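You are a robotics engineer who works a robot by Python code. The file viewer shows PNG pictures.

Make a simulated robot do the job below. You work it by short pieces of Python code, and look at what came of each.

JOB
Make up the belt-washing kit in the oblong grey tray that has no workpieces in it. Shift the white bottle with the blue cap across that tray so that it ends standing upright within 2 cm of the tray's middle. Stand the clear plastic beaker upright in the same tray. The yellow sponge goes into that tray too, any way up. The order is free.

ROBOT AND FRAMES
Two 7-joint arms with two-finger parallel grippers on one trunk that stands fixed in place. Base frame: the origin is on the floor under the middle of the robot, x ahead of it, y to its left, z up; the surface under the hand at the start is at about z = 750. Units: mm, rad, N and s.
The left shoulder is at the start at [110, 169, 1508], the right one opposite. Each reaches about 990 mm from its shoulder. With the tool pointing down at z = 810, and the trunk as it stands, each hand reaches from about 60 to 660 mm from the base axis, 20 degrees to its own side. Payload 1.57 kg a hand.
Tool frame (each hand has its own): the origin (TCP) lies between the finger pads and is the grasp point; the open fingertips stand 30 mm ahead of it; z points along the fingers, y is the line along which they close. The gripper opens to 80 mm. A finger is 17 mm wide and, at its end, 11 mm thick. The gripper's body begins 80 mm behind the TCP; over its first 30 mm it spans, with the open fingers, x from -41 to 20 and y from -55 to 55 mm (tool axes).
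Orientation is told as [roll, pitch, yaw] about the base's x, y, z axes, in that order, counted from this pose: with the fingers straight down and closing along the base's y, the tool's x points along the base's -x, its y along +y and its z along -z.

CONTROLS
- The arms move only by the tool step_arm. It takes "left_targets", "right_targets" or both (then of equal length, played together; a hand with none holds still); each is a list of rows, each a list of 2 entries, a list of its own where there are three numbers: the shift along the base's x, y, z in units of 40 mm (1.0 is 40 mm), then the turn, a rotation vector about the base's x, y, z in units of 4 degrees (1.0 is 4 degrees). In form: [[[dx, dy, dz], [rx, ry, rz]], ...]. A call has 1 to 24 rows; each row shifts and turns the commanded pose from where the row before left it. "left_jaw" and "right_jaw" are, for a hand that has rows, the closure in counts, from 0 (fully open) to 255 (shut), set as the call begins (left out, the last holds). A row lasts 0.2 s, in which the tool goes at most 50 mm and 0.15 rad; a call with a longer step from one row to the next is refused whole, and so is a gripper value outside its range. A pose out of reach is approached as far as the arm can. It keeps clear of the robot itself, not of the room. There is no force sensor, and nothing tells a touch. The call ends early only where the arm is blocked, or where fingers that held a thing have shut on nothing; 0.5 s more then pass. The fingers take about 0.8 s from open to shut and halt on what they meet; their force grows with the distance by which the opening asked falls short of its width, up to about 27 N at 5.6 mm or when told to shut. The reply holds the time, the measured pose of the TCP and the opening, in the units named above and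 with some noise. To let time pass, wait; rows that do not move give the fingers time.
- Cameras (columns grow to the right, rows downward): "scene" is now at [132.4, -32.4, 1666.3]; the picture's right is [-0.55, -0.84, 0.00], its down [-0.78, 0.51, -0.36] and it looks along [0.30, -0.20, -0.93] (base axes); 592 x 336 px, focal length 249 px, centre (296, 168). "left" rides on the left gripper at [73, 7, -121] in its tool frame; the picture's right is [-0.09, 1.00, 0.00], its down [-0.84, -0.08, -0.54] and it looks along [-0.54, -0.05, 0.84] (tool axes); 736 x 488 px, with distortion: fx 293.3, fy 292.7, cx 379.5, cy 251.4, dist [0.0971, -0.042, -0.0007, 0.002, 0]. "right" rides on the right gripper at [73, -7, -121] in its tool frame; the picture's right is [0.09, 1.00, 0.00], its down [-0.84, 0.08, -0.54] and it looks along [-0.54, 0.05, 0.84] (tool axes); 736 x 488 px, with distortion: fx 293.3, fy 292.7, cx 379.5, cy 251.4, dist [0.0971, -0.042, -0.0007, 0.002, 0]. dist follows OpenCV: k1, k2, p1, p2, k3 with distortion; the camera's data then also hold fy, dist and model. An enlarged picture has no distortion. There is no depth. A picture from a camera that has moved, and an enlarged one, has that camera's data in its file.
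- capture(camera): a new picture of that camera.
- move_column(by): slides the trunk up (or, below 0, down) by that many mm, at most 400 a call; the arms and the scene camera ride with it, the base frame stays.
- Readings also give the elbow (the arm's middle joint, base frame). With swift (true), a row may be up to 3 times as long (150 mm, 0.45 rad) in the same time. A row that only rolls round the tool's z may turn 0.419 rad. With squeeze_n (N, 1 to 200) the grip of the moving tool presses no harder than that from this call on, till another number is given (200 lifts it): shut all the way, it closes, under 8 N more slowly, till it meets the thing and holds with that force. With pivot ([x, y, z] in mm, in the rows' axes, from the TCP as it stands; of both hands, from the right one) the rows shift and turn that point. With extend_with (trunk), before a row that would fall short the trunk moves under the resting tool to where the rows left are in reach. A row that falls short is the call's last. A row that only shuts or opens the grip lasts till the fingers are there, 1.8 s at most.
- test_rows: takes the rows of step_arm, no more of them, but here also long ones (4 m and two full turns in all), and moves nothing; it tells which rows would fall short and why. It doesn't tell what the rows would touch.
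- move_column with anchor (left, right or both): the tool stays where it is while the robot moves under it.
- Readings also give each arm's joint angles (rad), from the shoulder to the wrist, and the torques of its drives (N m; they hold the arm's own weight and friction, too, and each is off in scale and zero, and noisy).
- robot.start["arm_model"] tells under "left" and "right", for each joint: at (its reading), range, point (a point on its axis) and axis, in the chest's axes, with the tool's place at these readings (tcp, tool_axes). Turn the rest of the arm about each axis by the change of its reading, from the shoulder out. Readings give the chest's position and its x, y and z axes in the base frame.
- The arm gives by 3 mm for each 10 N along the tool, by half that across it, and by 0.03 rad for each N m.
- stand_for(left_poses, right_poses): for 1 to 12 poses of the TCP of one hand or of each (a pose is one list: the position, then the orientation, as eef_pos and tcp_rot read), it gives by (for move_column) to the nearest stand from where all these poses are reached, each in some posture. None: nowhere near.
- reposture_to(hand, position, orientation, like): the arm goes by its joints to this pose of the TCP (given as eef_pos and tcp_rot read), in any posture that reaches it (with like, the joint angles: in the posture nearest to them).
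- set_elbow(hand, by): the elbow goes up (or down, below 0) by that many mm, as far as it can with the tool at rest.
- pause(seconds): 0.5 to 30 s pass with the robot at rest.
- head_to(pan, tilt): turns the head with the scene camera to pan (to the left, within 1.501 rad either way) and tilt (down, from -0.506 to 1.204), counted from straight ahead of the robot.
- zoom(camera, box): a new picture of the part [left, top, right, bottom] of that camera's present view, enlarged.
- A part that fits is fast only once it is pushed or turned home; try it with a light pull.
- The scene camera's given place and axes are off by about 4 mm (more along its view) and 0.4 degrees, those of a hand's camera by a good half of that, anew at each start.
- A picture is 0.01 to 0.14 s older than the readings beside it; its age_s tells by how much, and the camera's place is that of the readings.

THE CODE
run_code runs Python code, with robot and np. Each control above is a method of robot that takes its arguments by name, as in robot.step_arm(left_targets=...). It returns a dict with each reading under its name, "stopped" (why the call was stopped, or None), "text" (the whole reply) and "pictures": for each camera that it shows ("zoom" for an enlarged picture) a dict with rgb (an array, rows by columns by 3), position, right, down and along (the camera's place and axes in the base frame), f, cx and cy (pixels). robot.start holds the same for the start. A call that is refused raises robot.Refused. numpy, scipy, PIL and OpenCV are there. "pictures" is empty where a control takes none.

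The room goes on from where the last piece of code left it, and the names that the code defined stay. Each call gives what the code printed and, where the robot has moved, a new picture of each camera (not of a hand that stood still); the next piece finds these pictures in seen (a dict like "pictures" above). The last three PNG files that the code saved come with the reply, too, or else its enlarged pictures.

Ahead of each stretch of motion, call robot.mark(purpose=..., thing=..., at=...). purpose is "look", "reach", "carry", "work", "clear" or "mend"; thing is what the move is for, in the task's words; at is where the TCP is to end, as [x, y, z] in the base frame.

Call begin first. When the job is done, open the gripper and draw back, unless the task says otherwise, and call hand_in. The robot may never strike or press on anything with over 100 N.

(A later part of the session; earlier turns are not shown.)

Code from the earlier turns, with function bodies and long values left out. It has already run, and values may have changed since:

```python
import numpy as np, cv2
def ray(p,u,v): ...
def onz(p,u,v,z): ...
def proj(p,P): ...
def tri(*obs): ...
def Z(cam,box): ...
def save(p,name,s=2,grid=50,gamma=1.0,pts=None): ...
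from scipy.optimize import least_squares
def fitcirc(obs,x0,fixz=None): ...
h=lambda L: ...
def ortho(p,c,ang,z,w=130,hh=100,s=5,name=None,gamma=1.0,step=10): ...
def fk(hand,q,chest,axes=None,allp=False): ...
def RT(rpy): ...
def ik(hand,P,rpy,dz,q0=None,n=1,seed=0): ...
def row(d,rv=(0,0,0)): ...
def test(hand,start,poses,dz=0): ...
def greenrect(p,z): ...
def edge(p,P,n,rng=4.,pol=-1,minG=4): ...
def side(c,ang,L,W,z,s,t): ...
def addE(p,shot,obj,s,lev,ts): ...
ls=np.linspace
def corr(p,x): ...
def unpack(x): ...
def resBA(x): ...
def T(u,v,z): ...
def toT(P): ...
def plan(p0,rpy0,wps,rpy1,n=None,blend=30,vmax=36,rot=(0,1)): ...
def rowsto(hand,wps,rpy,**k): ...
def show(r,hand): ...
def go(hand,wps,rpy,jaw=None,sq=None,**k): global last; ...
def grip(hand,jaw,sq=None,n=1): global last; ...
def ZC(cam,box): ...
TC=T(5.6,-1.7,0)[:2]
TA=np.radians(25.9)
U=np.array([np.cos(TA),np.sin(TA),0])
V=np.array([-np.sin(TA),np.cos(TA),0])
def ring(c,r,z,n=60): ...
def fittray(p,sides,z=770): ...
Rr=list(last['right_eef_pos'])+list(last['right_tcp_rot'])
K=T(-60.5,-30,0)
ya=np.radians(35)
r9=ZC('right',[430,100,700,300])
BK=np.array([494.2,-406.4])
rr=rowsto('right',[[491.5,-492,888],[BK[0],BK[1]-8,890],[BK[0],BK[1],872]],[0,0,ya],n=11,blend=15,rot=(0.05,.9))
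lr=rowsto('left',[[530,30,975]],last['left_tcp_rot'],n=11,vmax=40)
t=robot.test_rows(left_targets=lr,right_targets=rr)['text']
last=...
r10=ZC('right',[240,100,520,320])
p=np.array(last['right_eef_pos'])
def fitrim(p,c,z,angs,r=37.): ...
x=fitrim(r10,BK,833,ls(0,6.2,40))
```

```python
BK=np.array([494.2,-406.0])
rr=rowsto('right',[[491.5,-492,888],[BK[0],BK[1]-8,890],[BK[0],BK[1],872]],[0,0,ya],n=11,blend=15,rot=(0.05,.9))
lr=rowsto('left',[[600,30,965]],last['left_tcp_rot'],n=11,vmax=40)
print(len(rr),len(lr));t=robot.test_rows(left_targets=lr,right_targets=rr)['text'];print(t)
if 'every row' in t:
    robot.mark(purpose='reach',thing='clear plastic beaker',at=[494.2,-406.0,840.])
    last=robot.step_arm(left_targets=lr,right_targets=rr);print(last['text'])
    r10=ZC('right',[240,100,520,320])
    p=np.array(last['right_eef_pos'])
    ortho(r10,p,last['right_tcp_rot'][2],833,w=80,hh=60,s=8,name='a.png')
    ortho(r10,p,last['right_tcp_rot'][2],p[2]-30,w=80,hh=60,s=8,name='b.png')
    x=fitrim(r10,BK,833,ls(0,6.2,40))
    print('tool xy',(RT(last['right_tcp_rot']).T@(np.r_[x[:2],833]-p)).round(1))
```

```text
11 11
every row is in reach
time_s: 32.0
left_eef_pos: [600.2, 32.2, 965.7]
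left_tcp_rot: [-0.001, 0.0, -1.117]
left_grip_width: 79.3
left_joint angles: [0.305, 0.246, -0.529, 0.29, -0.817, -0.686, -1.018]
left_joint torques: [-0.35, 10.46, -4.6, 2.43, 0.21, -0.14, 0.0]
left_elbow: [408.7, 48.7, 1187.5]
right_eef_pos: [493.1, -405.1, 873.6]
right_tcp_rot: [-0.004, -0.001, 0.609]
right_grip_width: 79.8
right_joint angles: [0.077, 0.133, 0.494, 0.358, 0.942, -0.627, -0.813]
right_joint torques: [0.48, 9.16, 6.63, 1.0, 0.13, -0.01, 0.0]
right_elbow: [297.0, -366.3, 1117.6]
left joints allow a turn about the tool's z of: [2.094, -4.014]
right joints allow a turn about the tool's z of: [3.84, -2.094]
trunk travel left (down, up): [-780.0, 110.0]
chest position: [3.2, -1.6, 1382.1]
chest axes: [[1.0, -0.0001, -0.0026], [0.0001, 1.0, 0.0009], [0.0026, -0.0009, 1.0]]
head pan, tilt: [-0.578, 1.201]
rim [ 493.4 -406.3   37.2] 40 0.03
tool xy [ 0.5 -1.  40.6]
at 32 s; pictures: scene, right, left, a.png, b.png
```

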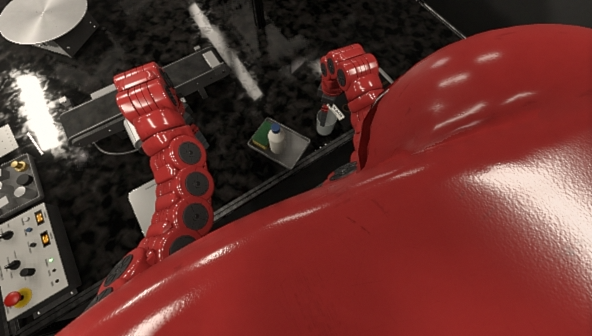

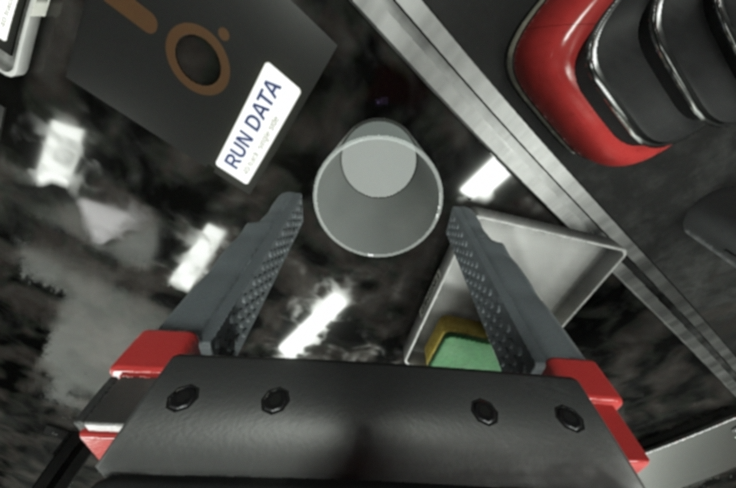

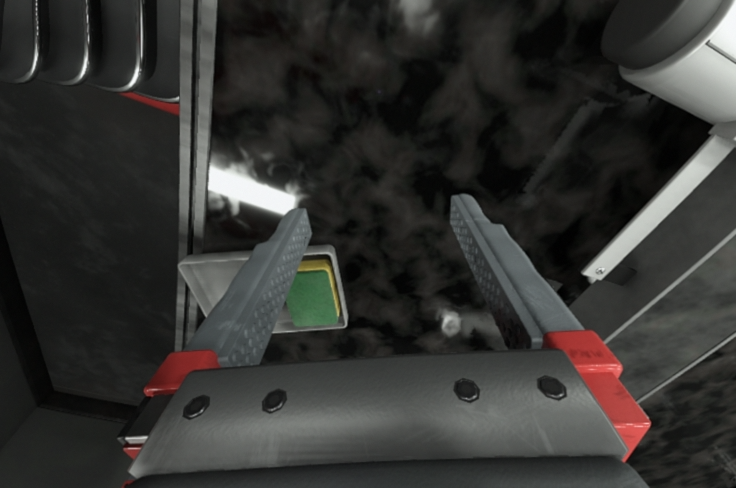

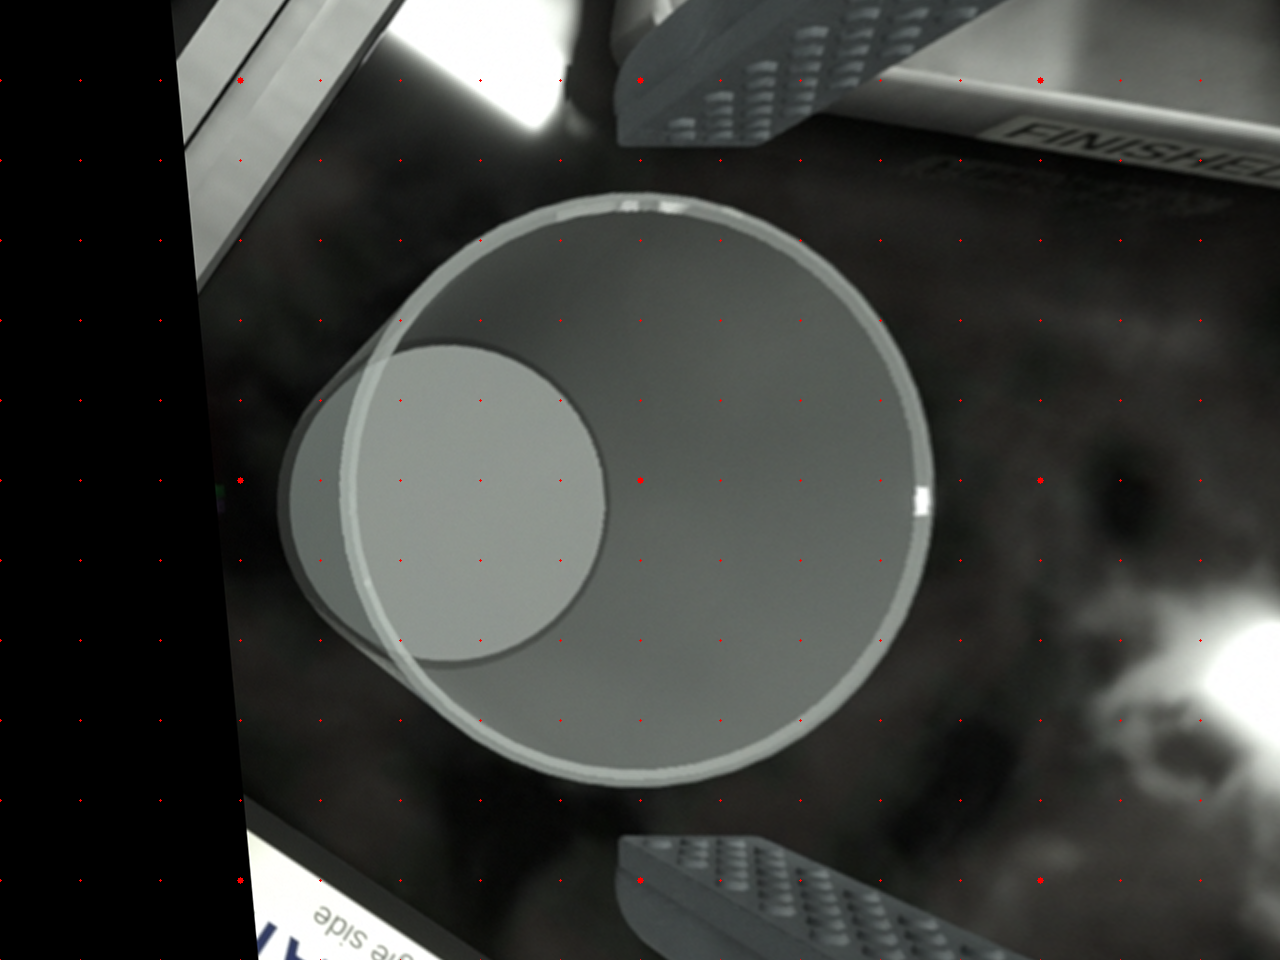

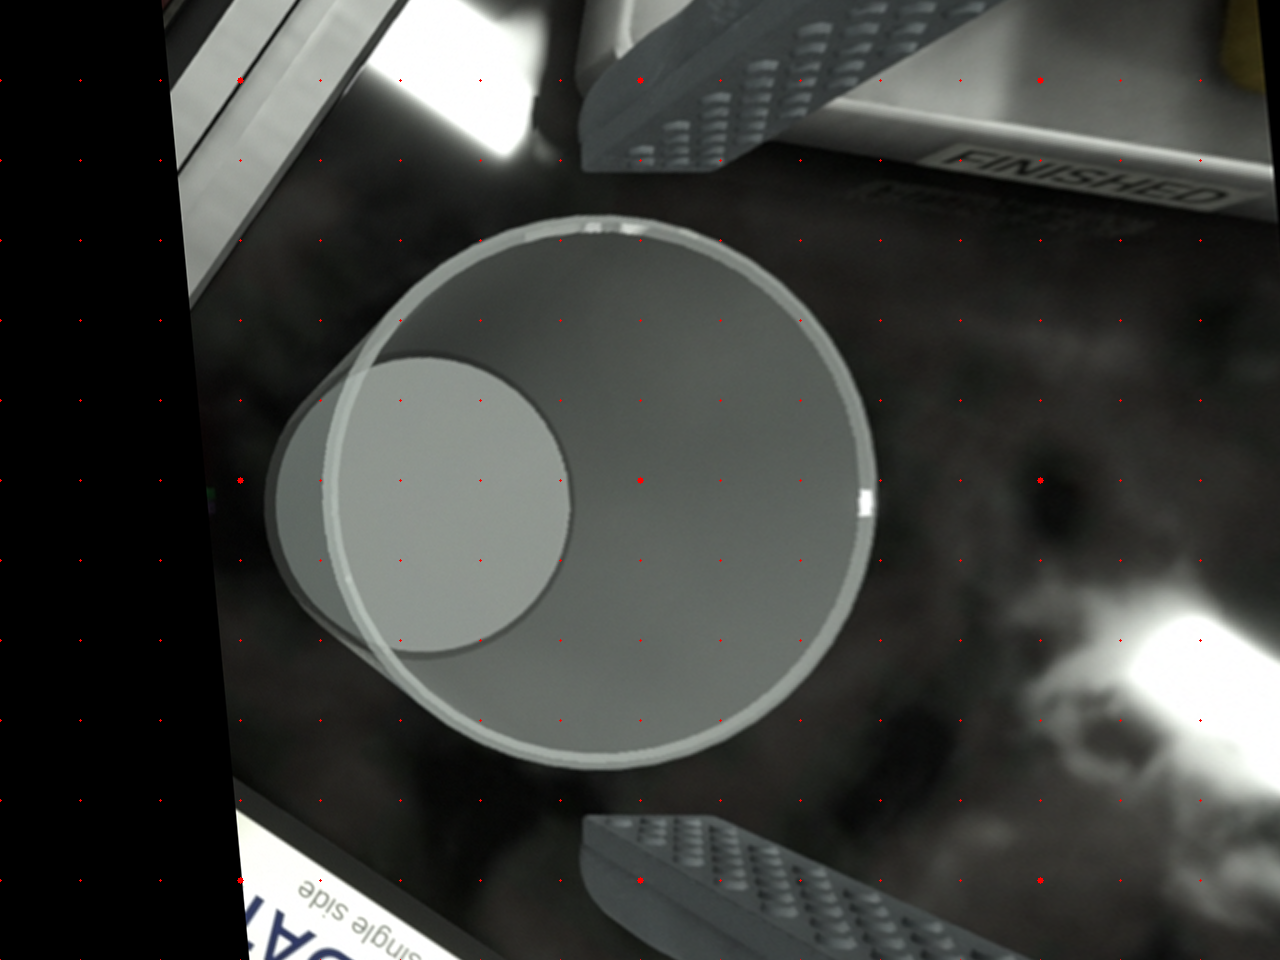

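```python
fw=np.array([np.cos(ya),np.sin(ya),0]);sy=np.array([-np.sin(ya),np.cos(ya),0])
p=np.array(last['right_eef_pos']);q=p+0.8*sy-1.0*fw;q[2]=842
go('right',[q],last['right_tcp_rot'],n=5)
r11=ZC('right',[240,100,520,320]);p=np.array(last['right_eef_pos'])
x=fitrim(r11,BK,833,ls(0,6.2,40))
print('tool xy',(RT(last['right_tcp_rot']).T@(np.r_[x[:2],833]-p)).round(1))
ortho(r11,p,last['right_tcp_rot'][2],833,w=80,hh=60,s=6,name='a.png')
```

```text
5 rows
time_s: 33.5
right_eef_pos: [491.5, -405.4, 842.6]
right_tcp_rot: [-0.004, -0.001, 0.609]
right_grip_width: 79.8
right_joint angles: [0.037, 0.122, 0.478, 0.332, 0.897, -0.595, -0.848]
right_joint torques: [0.42, 8.97, 6.74, 2.22, 0.08, -0.04, 0.01]
right_elbow: [297.7, -357.3, 1102.8]
right joints allow a turn about the tool's z of: [4.363, -2.094]
trunk travel left (down, up): [-780.0, 110.0]
chest position: [3.2, -1.5, 1382.1] 
stopped None
rim [ 492.4 -405.5   37.2] 40 0.03
tool xy [-0.7 -0.5  9.6]
at 34 s; pictures: scene, right, a.png
```

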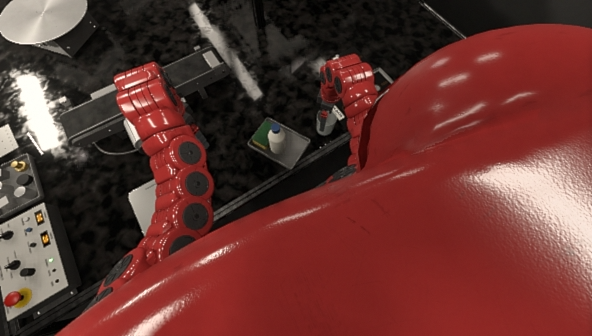

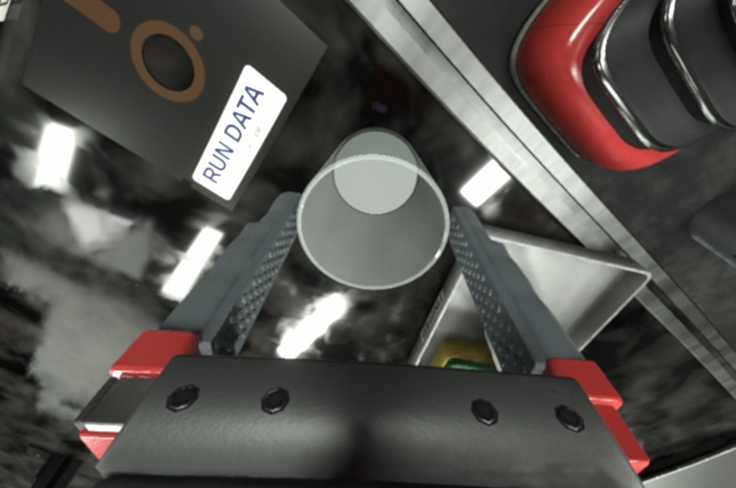

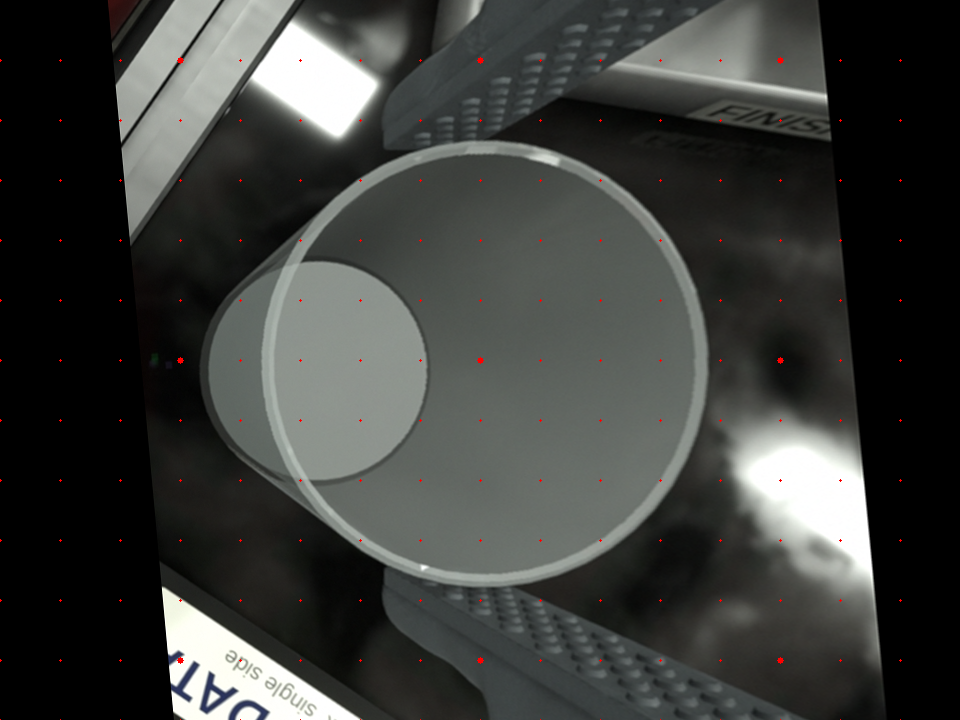

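```python
grip('right',255,sq=10)
r12=ZC('right',[240,100,520,320]);p=np.array(last['right_eef_pos']);PG=p.copy()
x=fitrim(r12,p,833,ls(0,6.2,40))
print('tool xy',(RT(last['right_tcp_rot']).T@(np.r_[x[:2],833]-p)).round(1))
ortho(r12,p,last['right_tcp_rot'][2],833,w=80,hh=60,s=6,name='a.png')
s12=ZC('scene',[235,105,345,175]);ortho(s12,TC,TA,770.5,s=4,name='b.png')
```

```text
time_s: 35.1
right_eef_pos: [491.6, -405.0, 843.2]
right_tcp_rot: [-0.002, -0.003, 0.609]
right_grip_width: 72.6
right_joint angles: [0.038, 0.122, 0.478, 0.332, 0.897, -0.595, -0.853]
right_joint torques: [0.63, 8.26, 6.18, 1.09, -0.01, 0.04, 0.0]
right_elbow: [296.7, -357.6, 1100.7]
right joints allow a turn about the tool's z of: [4.363, -2.094]
trunk travel left (down, up): [-780.0, 110.0]
chest position: [3.0, -1.4, 1382.1] 
stopped None
rim [ 492.3 -404.7   37.4] 40 0.06
tool xy [-0.8 -0.1 10.2]
at 35 s; pictures: scene, right, a.png, b.png
```

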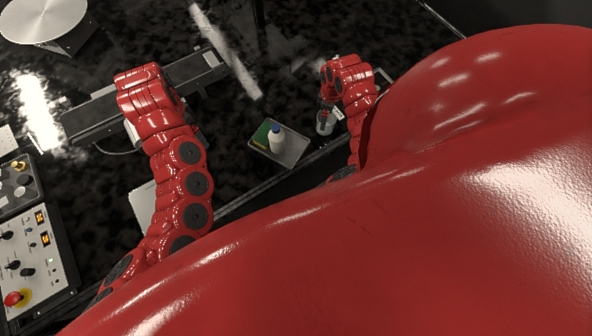

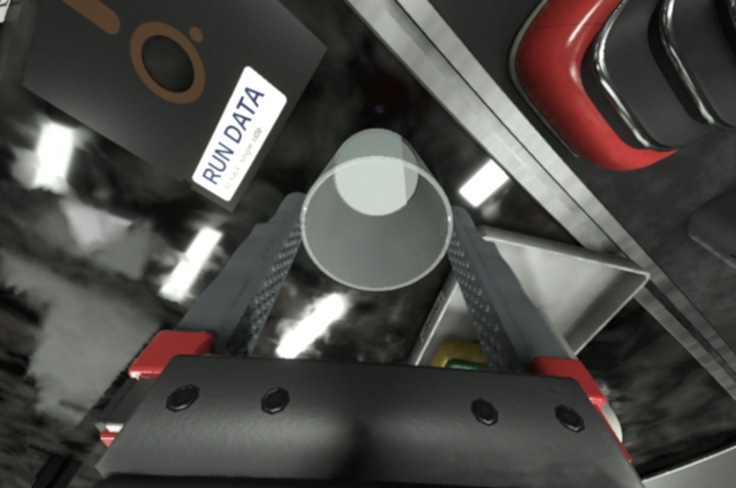

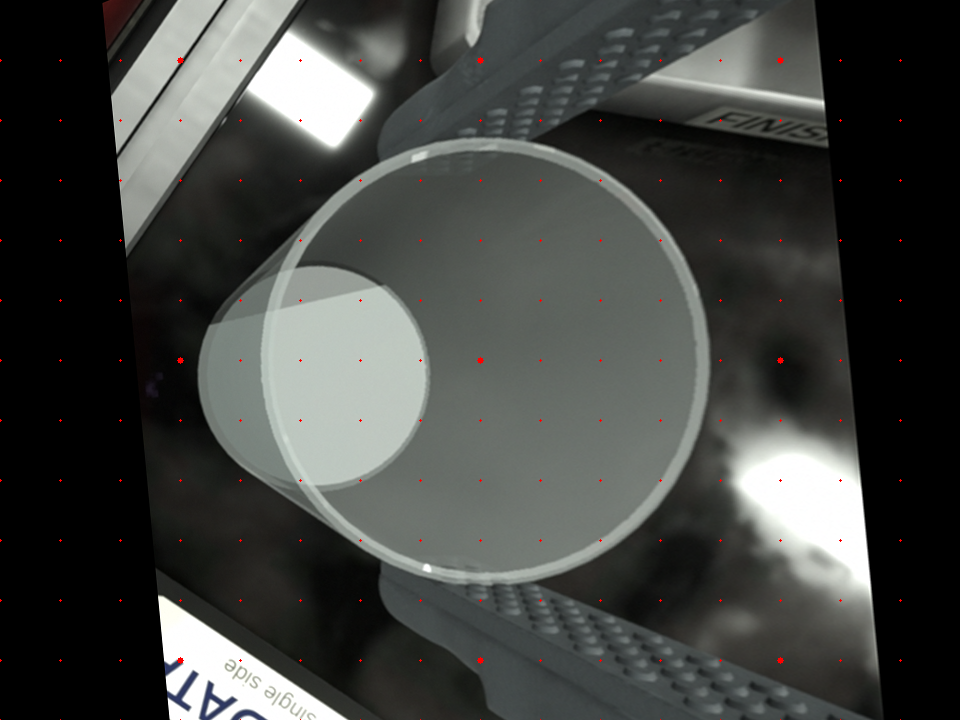

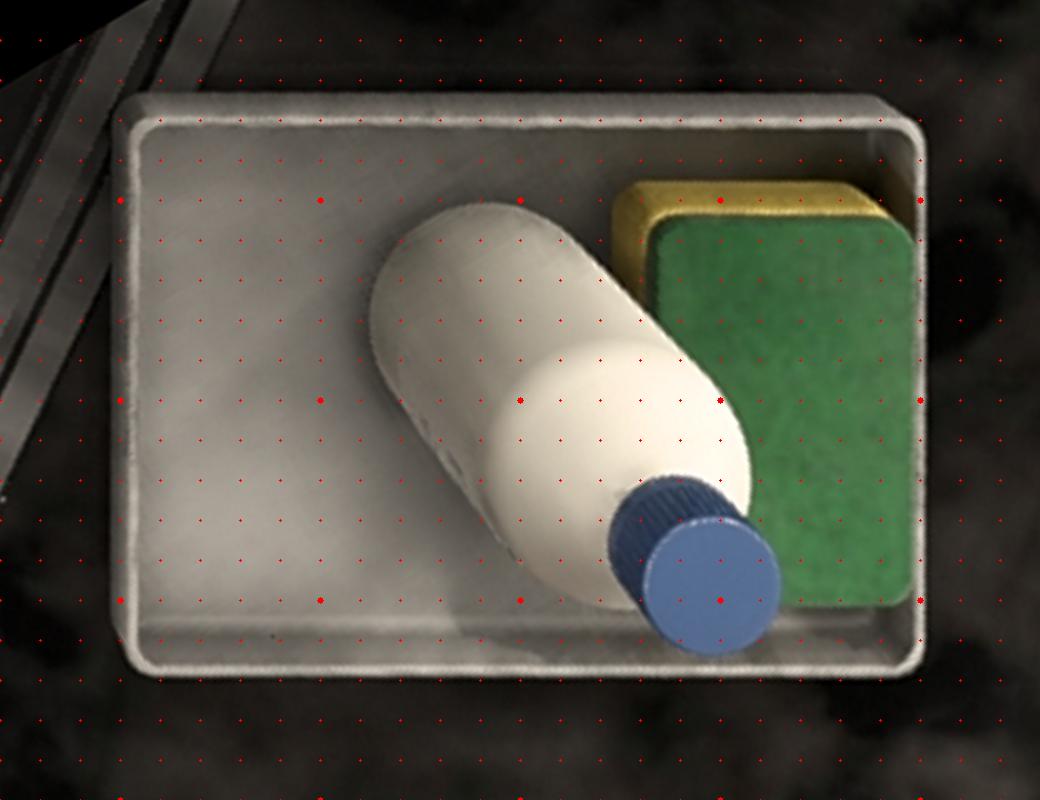

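```python
K=T(-60.5,-30,0)
robot.mark(purpose='carry',thing='clear plastic beaker',at=[float(K[0]),float(K[1]),846.])
go('right',[[p[0],p[1],890],[K[0],K[1],890],[K[0],K[1],873]],[0,0,ya],n=10,blend=25,vmax=30)
p=np.array(last['right_eef_pos']);dz=p[2]-PG[2];print(toT(p),dz)
r13=ZC('right',[230,70,590,340])
x=fitrim(r13,p,833+dz,ls(0,6.2,40));print(toT(x))
ortho(r13,TC,TA,770.5,name='a.png');ortho(r13,TC,TA,751+dz,name='b.png')
s13=ZC('scene',[235,100,345,175]);save(s13,'c.png')
```

```text
10 rows
time_s: 38.6
right_eef_pos: [489.4, -272.8, 873.8]
right_tcp_rot: [0.002, 0.002, 0.617]
right_grip_width: 72.6
right_joint angles: [-0.051, 0.079, 0.517, 0.452, 1.096, -0.641, -0.347]
right_joint torques: [0.31, 8.68, 4.6, 1.91, 0.15, 0.08, -0.05]
right_elbow: [299.7, -322.0, 1112.6]
right joints allow a turn about the tool's z of: [3.316, -2.618]
trunk travel left (down, up): [-780.0, 110.0]
chest position: [4.2, -0.9, 1381.0] 
stopped None
[-59.9 -29.7] 30.59999999999991
rim [ 490.1 -270.7   37.5] 40 0.08
[-58.4 -28.2]
at 39 s; pictures: scene, right, a.png, b.png, c.png
```

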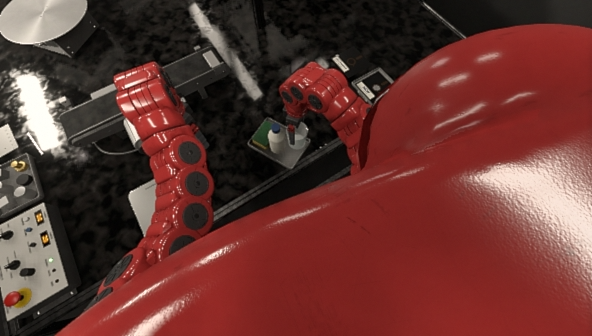

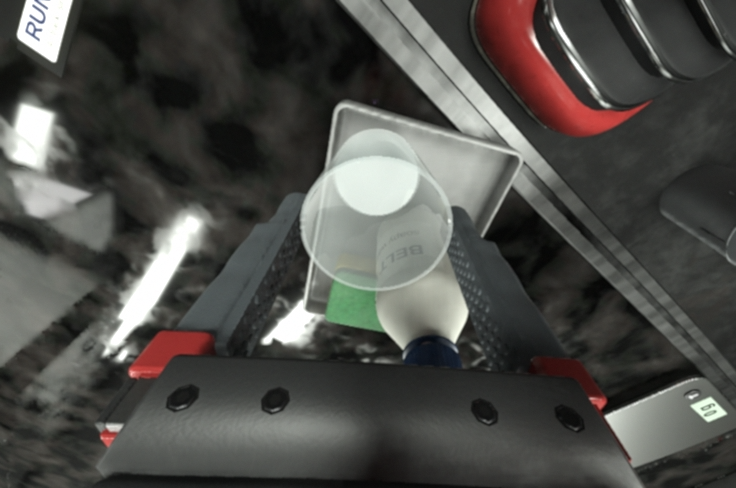

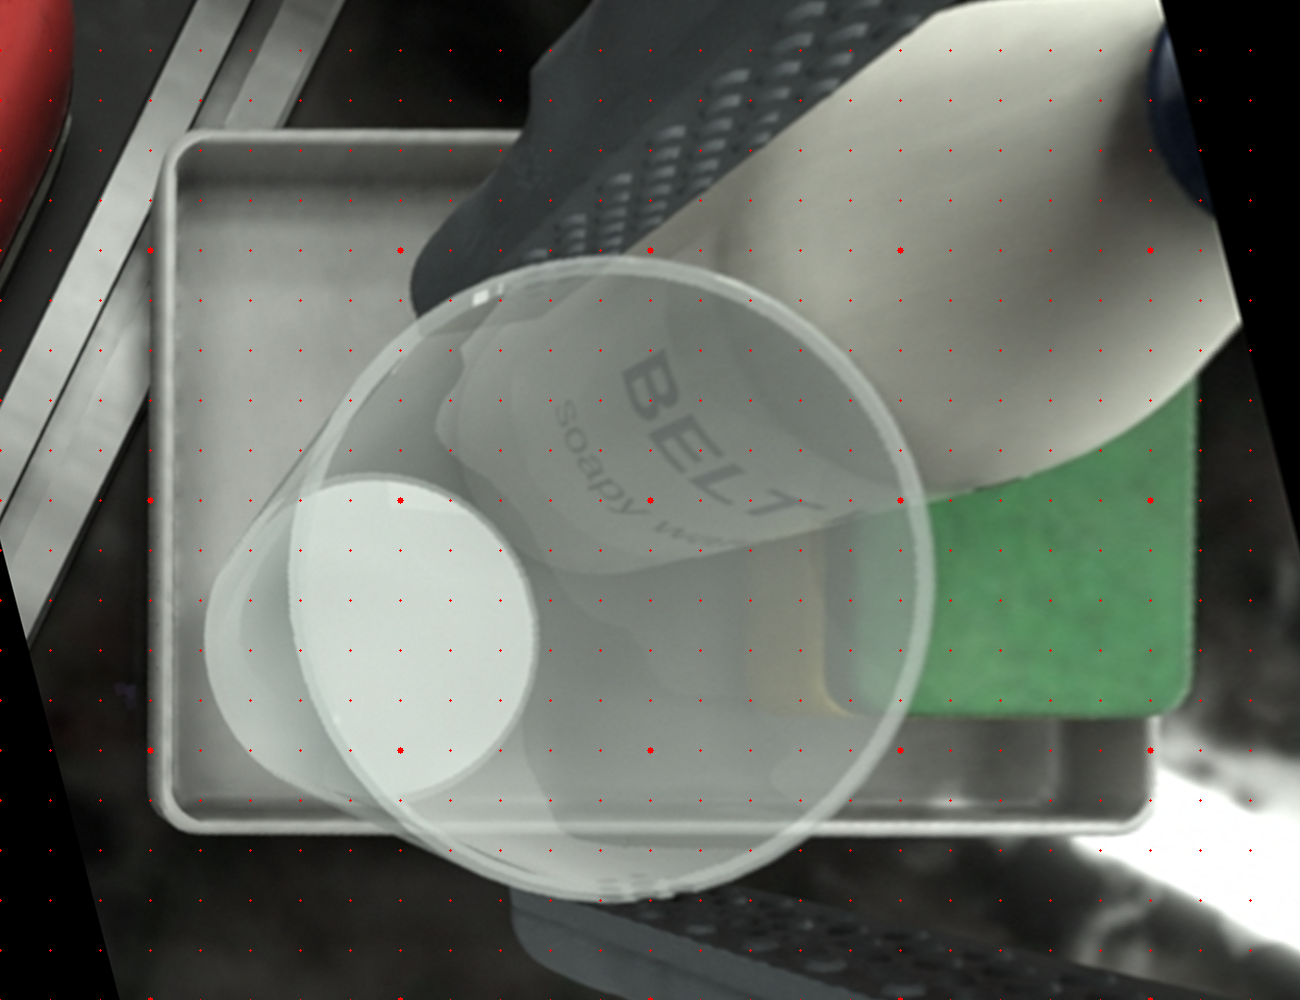

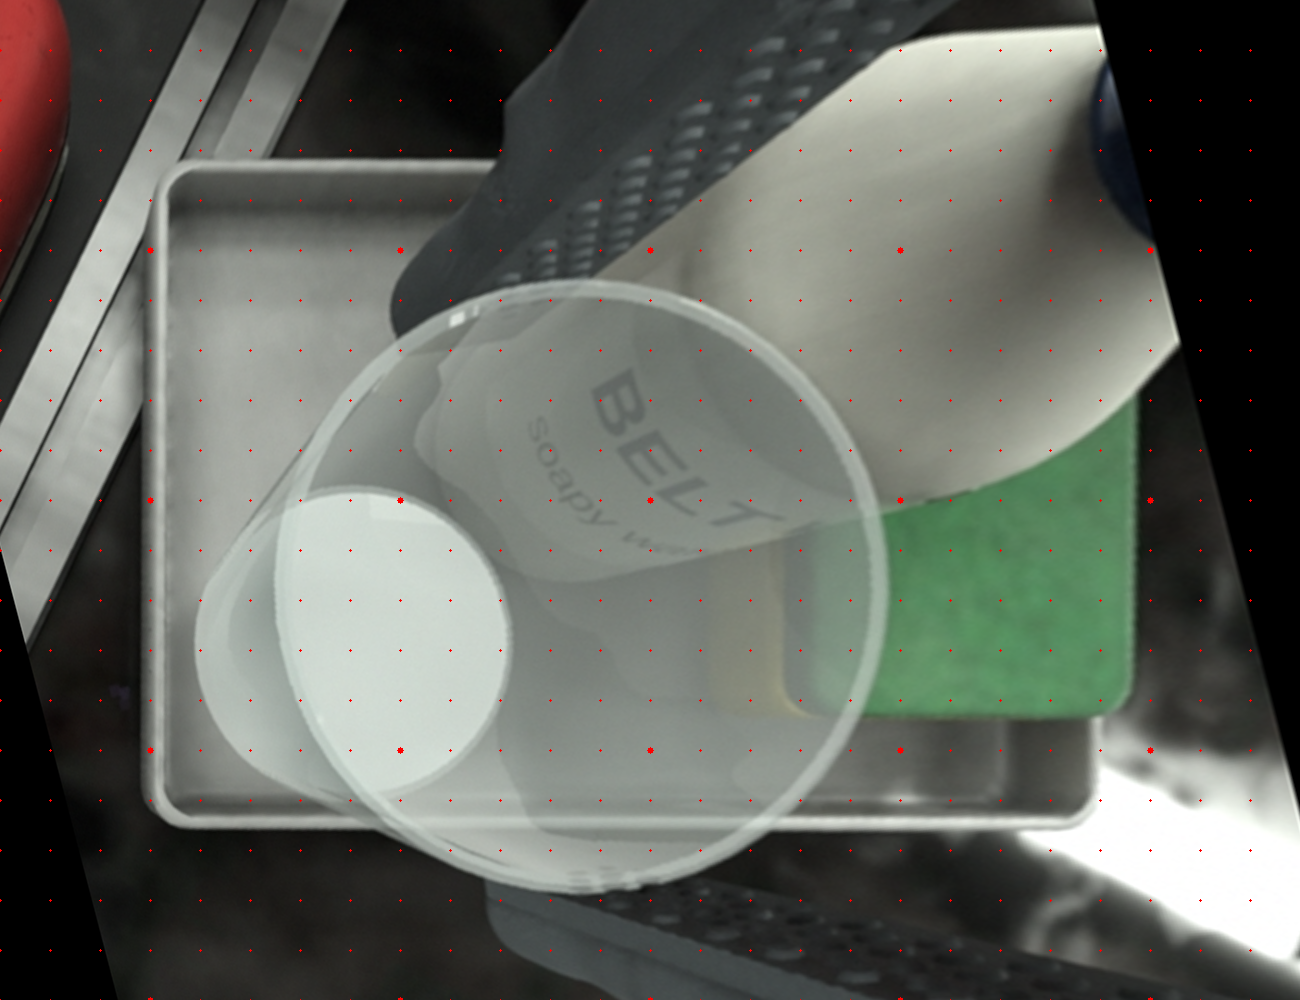

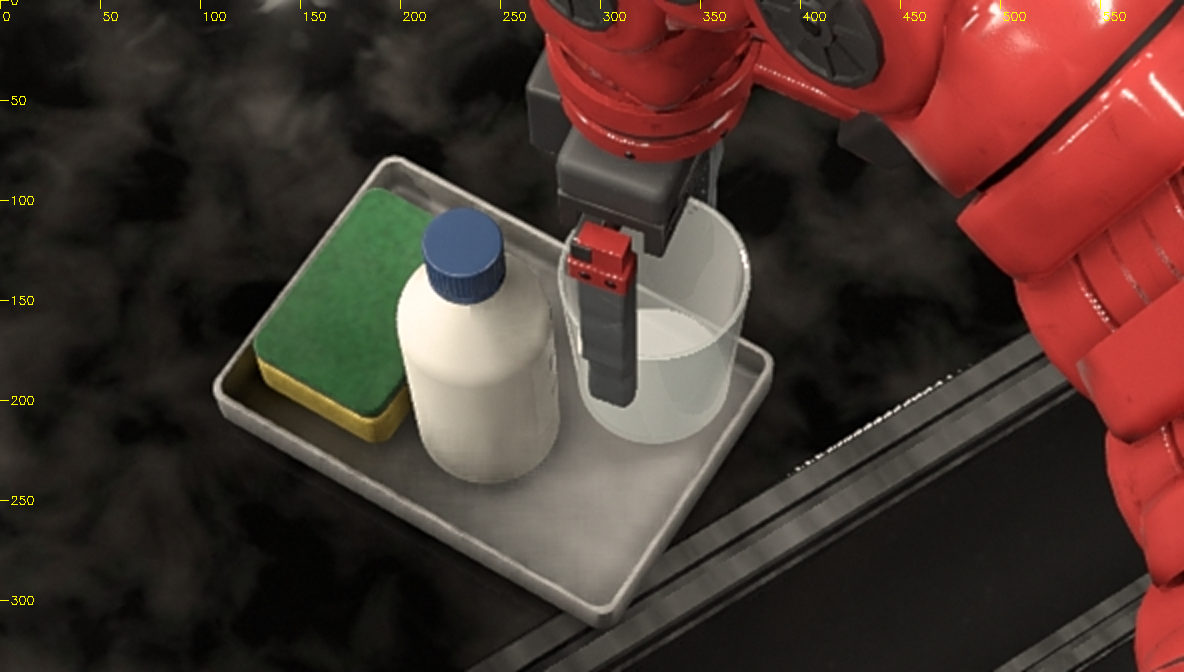

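```python
q=p+1.0*V+0.3*U;q[2]=845.0
go('right',[q],last['right_tcp_rot'],n=6)
p=np.array(last['right_eef_pos']);dz=p[2]-PG[2];print(toT(p),dz)
r14=ZC('right',[230,70,590,340])
x=fitrim(r14,p,833+dz,ls(0,6.2,40));print(toT(x))
ortho(r14,TC,TA,771.5,s=4,name='a.png');ortho(r14,TC,TA,751+dz,s=4,name='b.png')
s14=ZC('scene',[235,100,345,175]);save(s14,'c.png')
```

```text
6 rows
time_s: 40.1
right_eef_pos: [489.8, -272.7, 847.2]
right_tcp_rot: [0.004, 0.0, 0.617]
right_grip_width: 72.7
right_joint angles: [-0.112, 0.066, 0.508, 0.426, 1.044, -0.613, -0.387]
right_joint torques: [-0.4, 0.35, 3.53, -1.8, 0.21, -1.48, -0.02]
right_elbow: [297.4, -316.6, 1098.9]
right joints allow a turn about the tool's z of: [3.491, -2.618]
trunk travel left (down, up): [-780.0, 110.0]
chest position: [2.2, -1.5, 1381.2] 
stopped None
[-59.5 -29.8] 4.0
rim [ 491.1 -271.7   37.5] 40 0.09
[-57.9 -29.4]
at 40 s; pictures: scene, right, a.png, b.png, c.png
```

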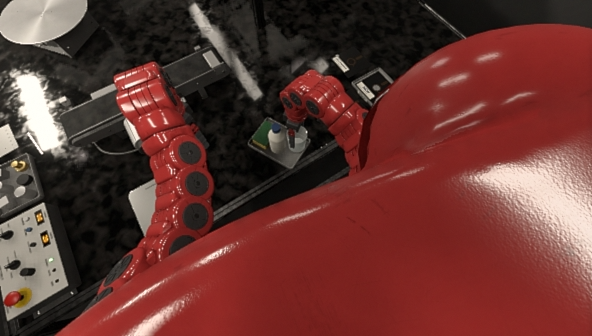

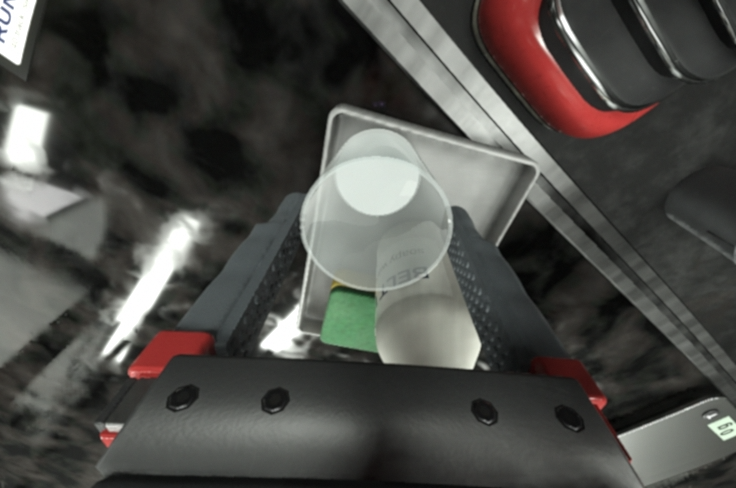

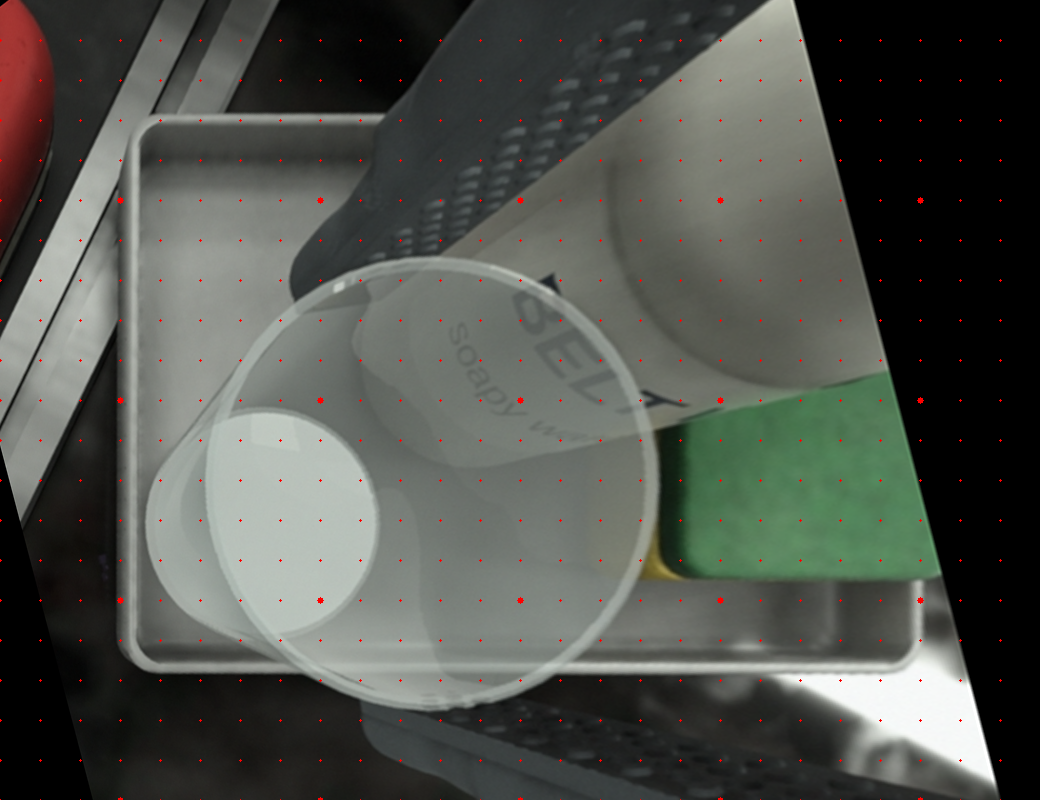

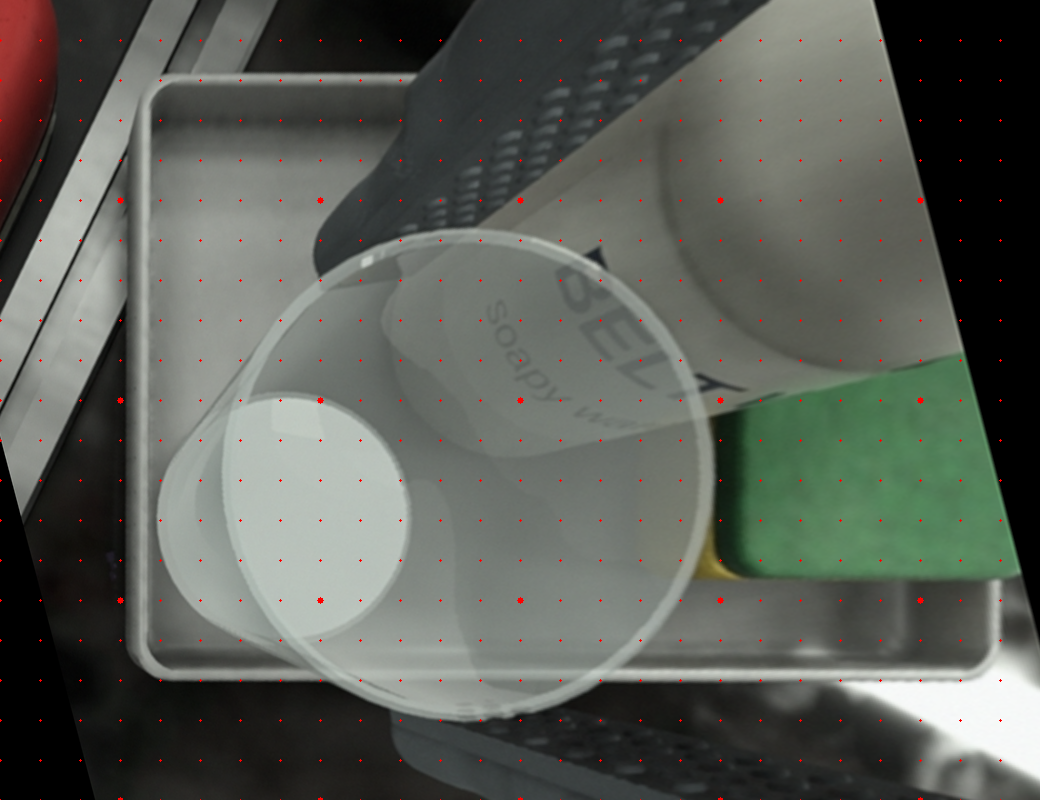

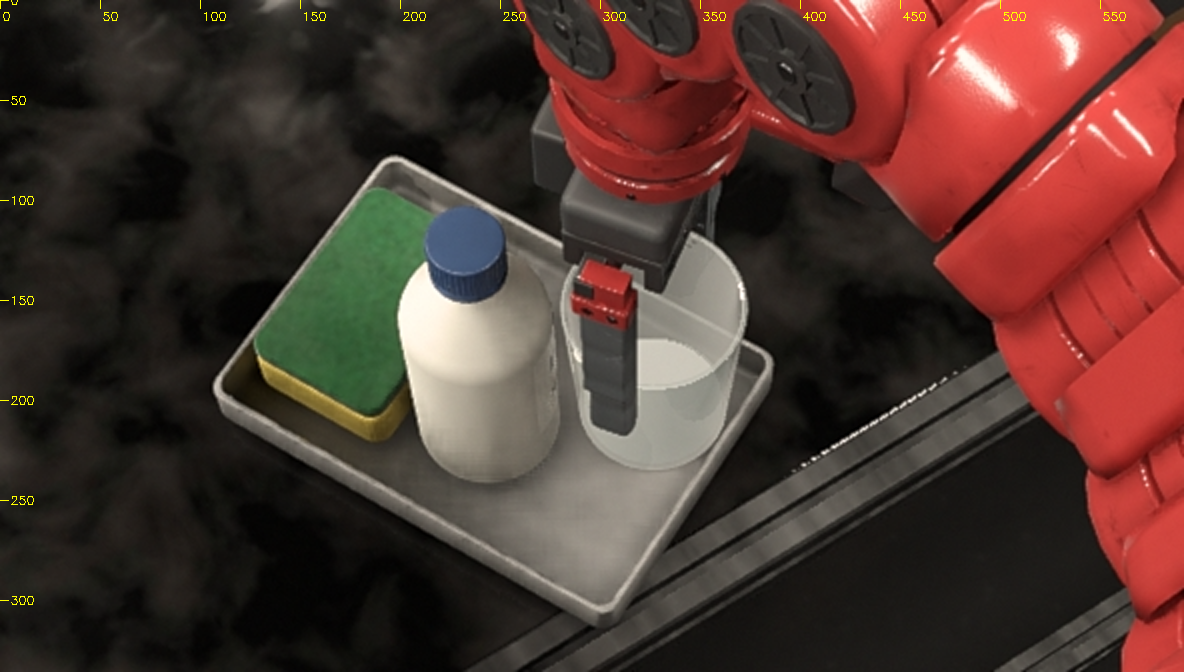

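```python
robot.mark(purpose='clear',thing='clear plastic beaker',at=[500.,-440.,950.])
grip('right',0)
p=np.array(last['right_eef_pos'])
r15=ZC('right',[240,100,520,320])
x=fitrim(r15,p,837,ls(0,6.2,40));print(toT(x))
off=RT(last['right_tcp_rot']).T@(np.r_[x[:2],837]-p);print('tool xy',off.round(1))
```

```text
time_s: 40.6
right_eef_pos: [488.3, -272.8, 843.9]
right_tcp_rot: [0.004, 0.0, 0.617]
right_grip_width: 79.9
right_joint angles: [-0.115, 0.065, 0.506, 0.426, 1.042, -0.611, -0.386]
right_joint torques: [0.75, 7.97, 5.53, 1.61, 0.17, -0.07, 0.0]
right_elbow: [294.9, -319.2, 1097.8]
right joints allow a turn about the tool's z of: [3.491, -2.618]
trunk travel left (down, up): [-780.0, 110.0]
chest position: [2.8, -0.7, 1380.9] 
stopped None
rim [ 490.5 -271.2   37.5] 40 0.18
[-58.2 -28.8]
tool xy [-2.7 -0.   6.9]
at 41 s; pictures: scene, right, 119_zoom.png
```

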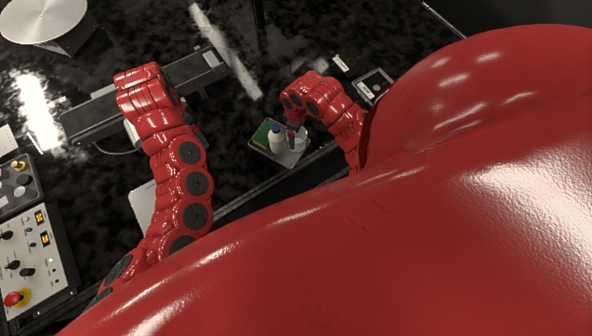

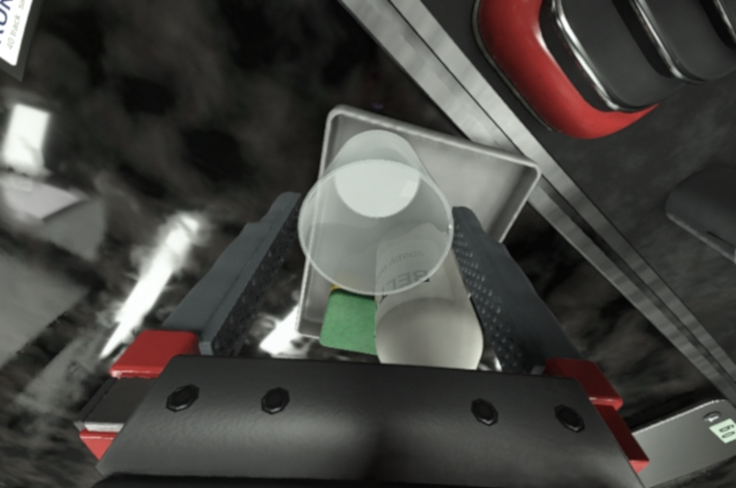

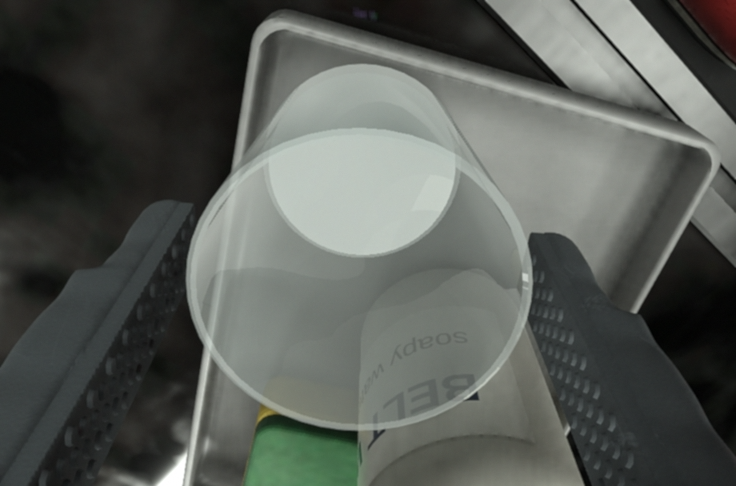

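```python
robot.mark(purpose='clear',thing='clear plastic beaker',at=[500.,-440.,940.])
go('right',[[p[0],p[1],905],[500,-440,940]],last['right_tcp_rot'],n=10,blend=25,vmax=34)
s16=ZC('scene',[235,105,335,175]);save(s16,'a.png')
ortho(s16,TC,TA,771,s=4,name='b.png')
im=s16['rgb'].astype(float);m=((im[...,2]-im[...,0])>35)&(im[...,2]>105)
m=cv2.morphologyEx(m.astype(np.uint8),cv2.MORPH_OPEN,np.ones((5,5)));yy,xx=np.nonzero(m)
print('cap in tray frame',toT(onz(s16,xx.mean()+.5,yy.mean()+.5,904.5)))
fittray(s16,{'+u':[-60,-55,50,58],'-v':[60,70,80,88]},z=771)
r16=ZC('right',[440,130,736,400]);save(r16,'c.png',s=1)
```

```text
10 rows
time_s: 43.1
right_eef_pos: [500.1, -439.5, 940.8]
right_tcp_rot: [0.005, -0.001, 0.617]
right_grip_width: 79.9
right_joint angles: [0.129, 0.19, 0.525, 0.353, 0.976, -0.686, -0.901]
right_joint torques: [0.19, 9.83, 6.02, 1.87, 0.05, -0.08, 0.01]
right_elbow: [313.3, -384.3, 1163.9]
right joints allow a turn about the tool's z of: [3.84, -2.094]
trunk travel left (down, up): [-780.0, 110.0]
chest position: [2.8, -1.1, 1380.9] 
stopped None
cap in tray frame [-3.4 16.1]
tray [1.  1.5] 25.74 771.0 8 0.2
at 43 s; pictures: scene, right, a.png, b.png, c.png
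```

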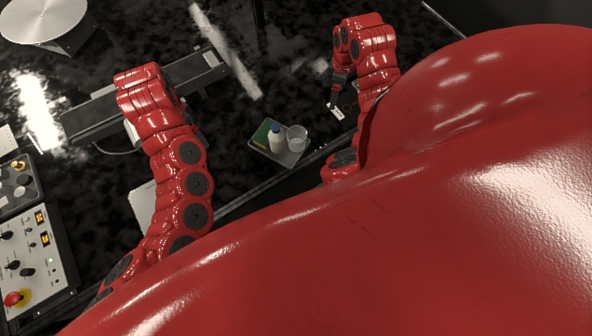

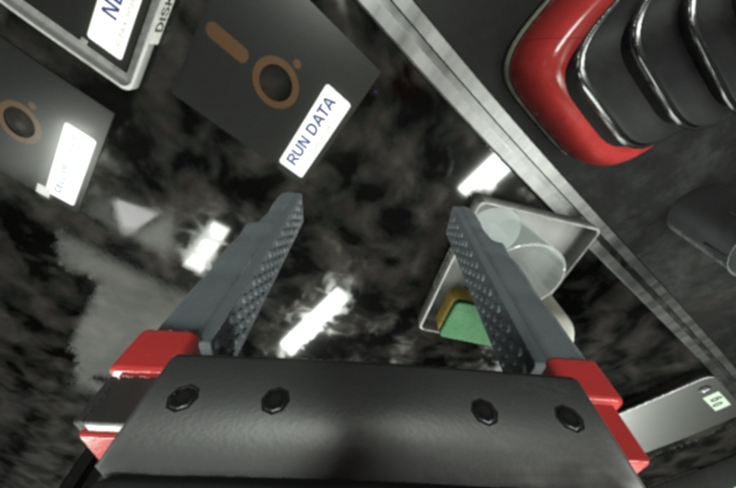

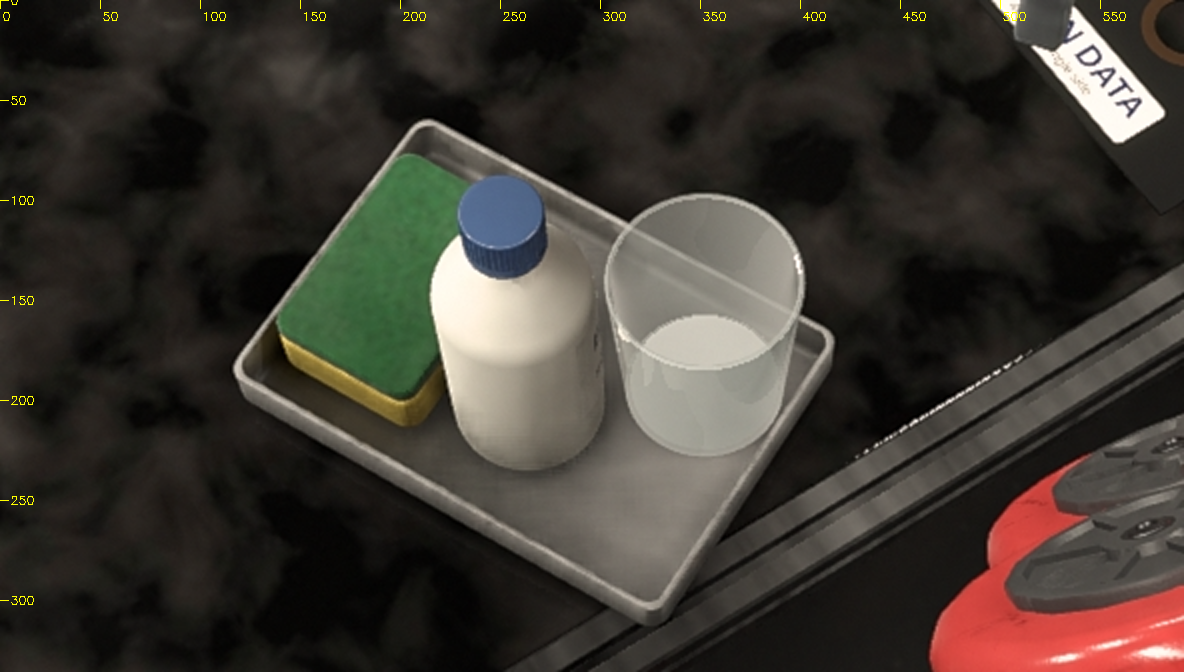

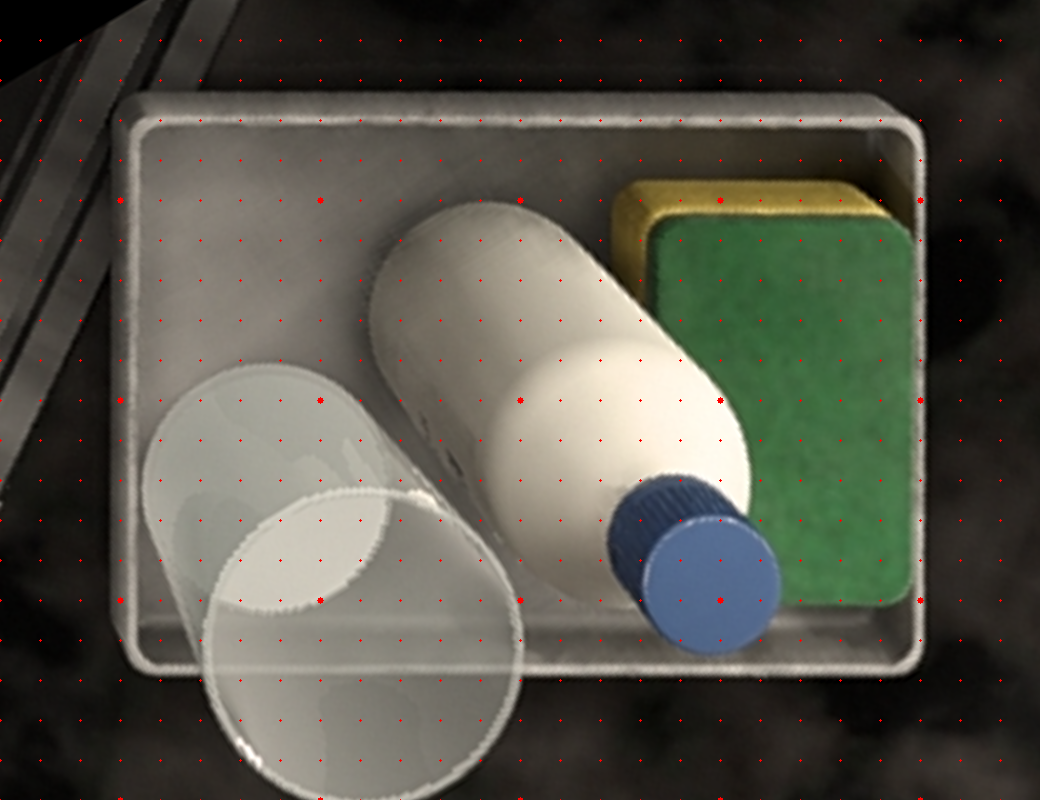

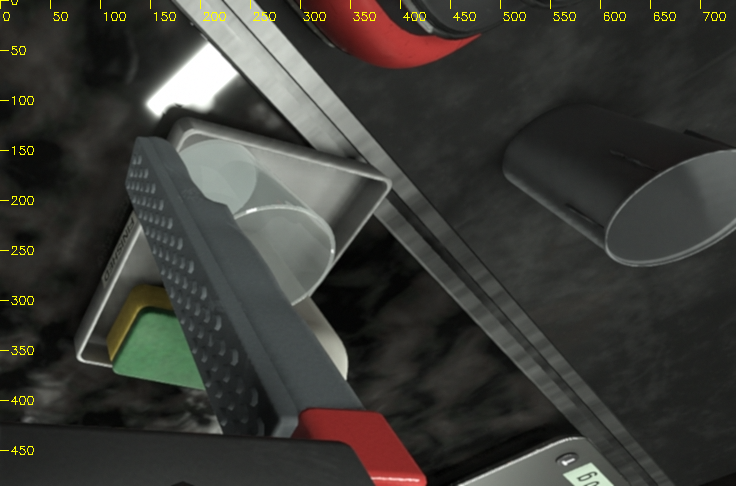

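Request:
hand_in()

```text
Handed in.
```

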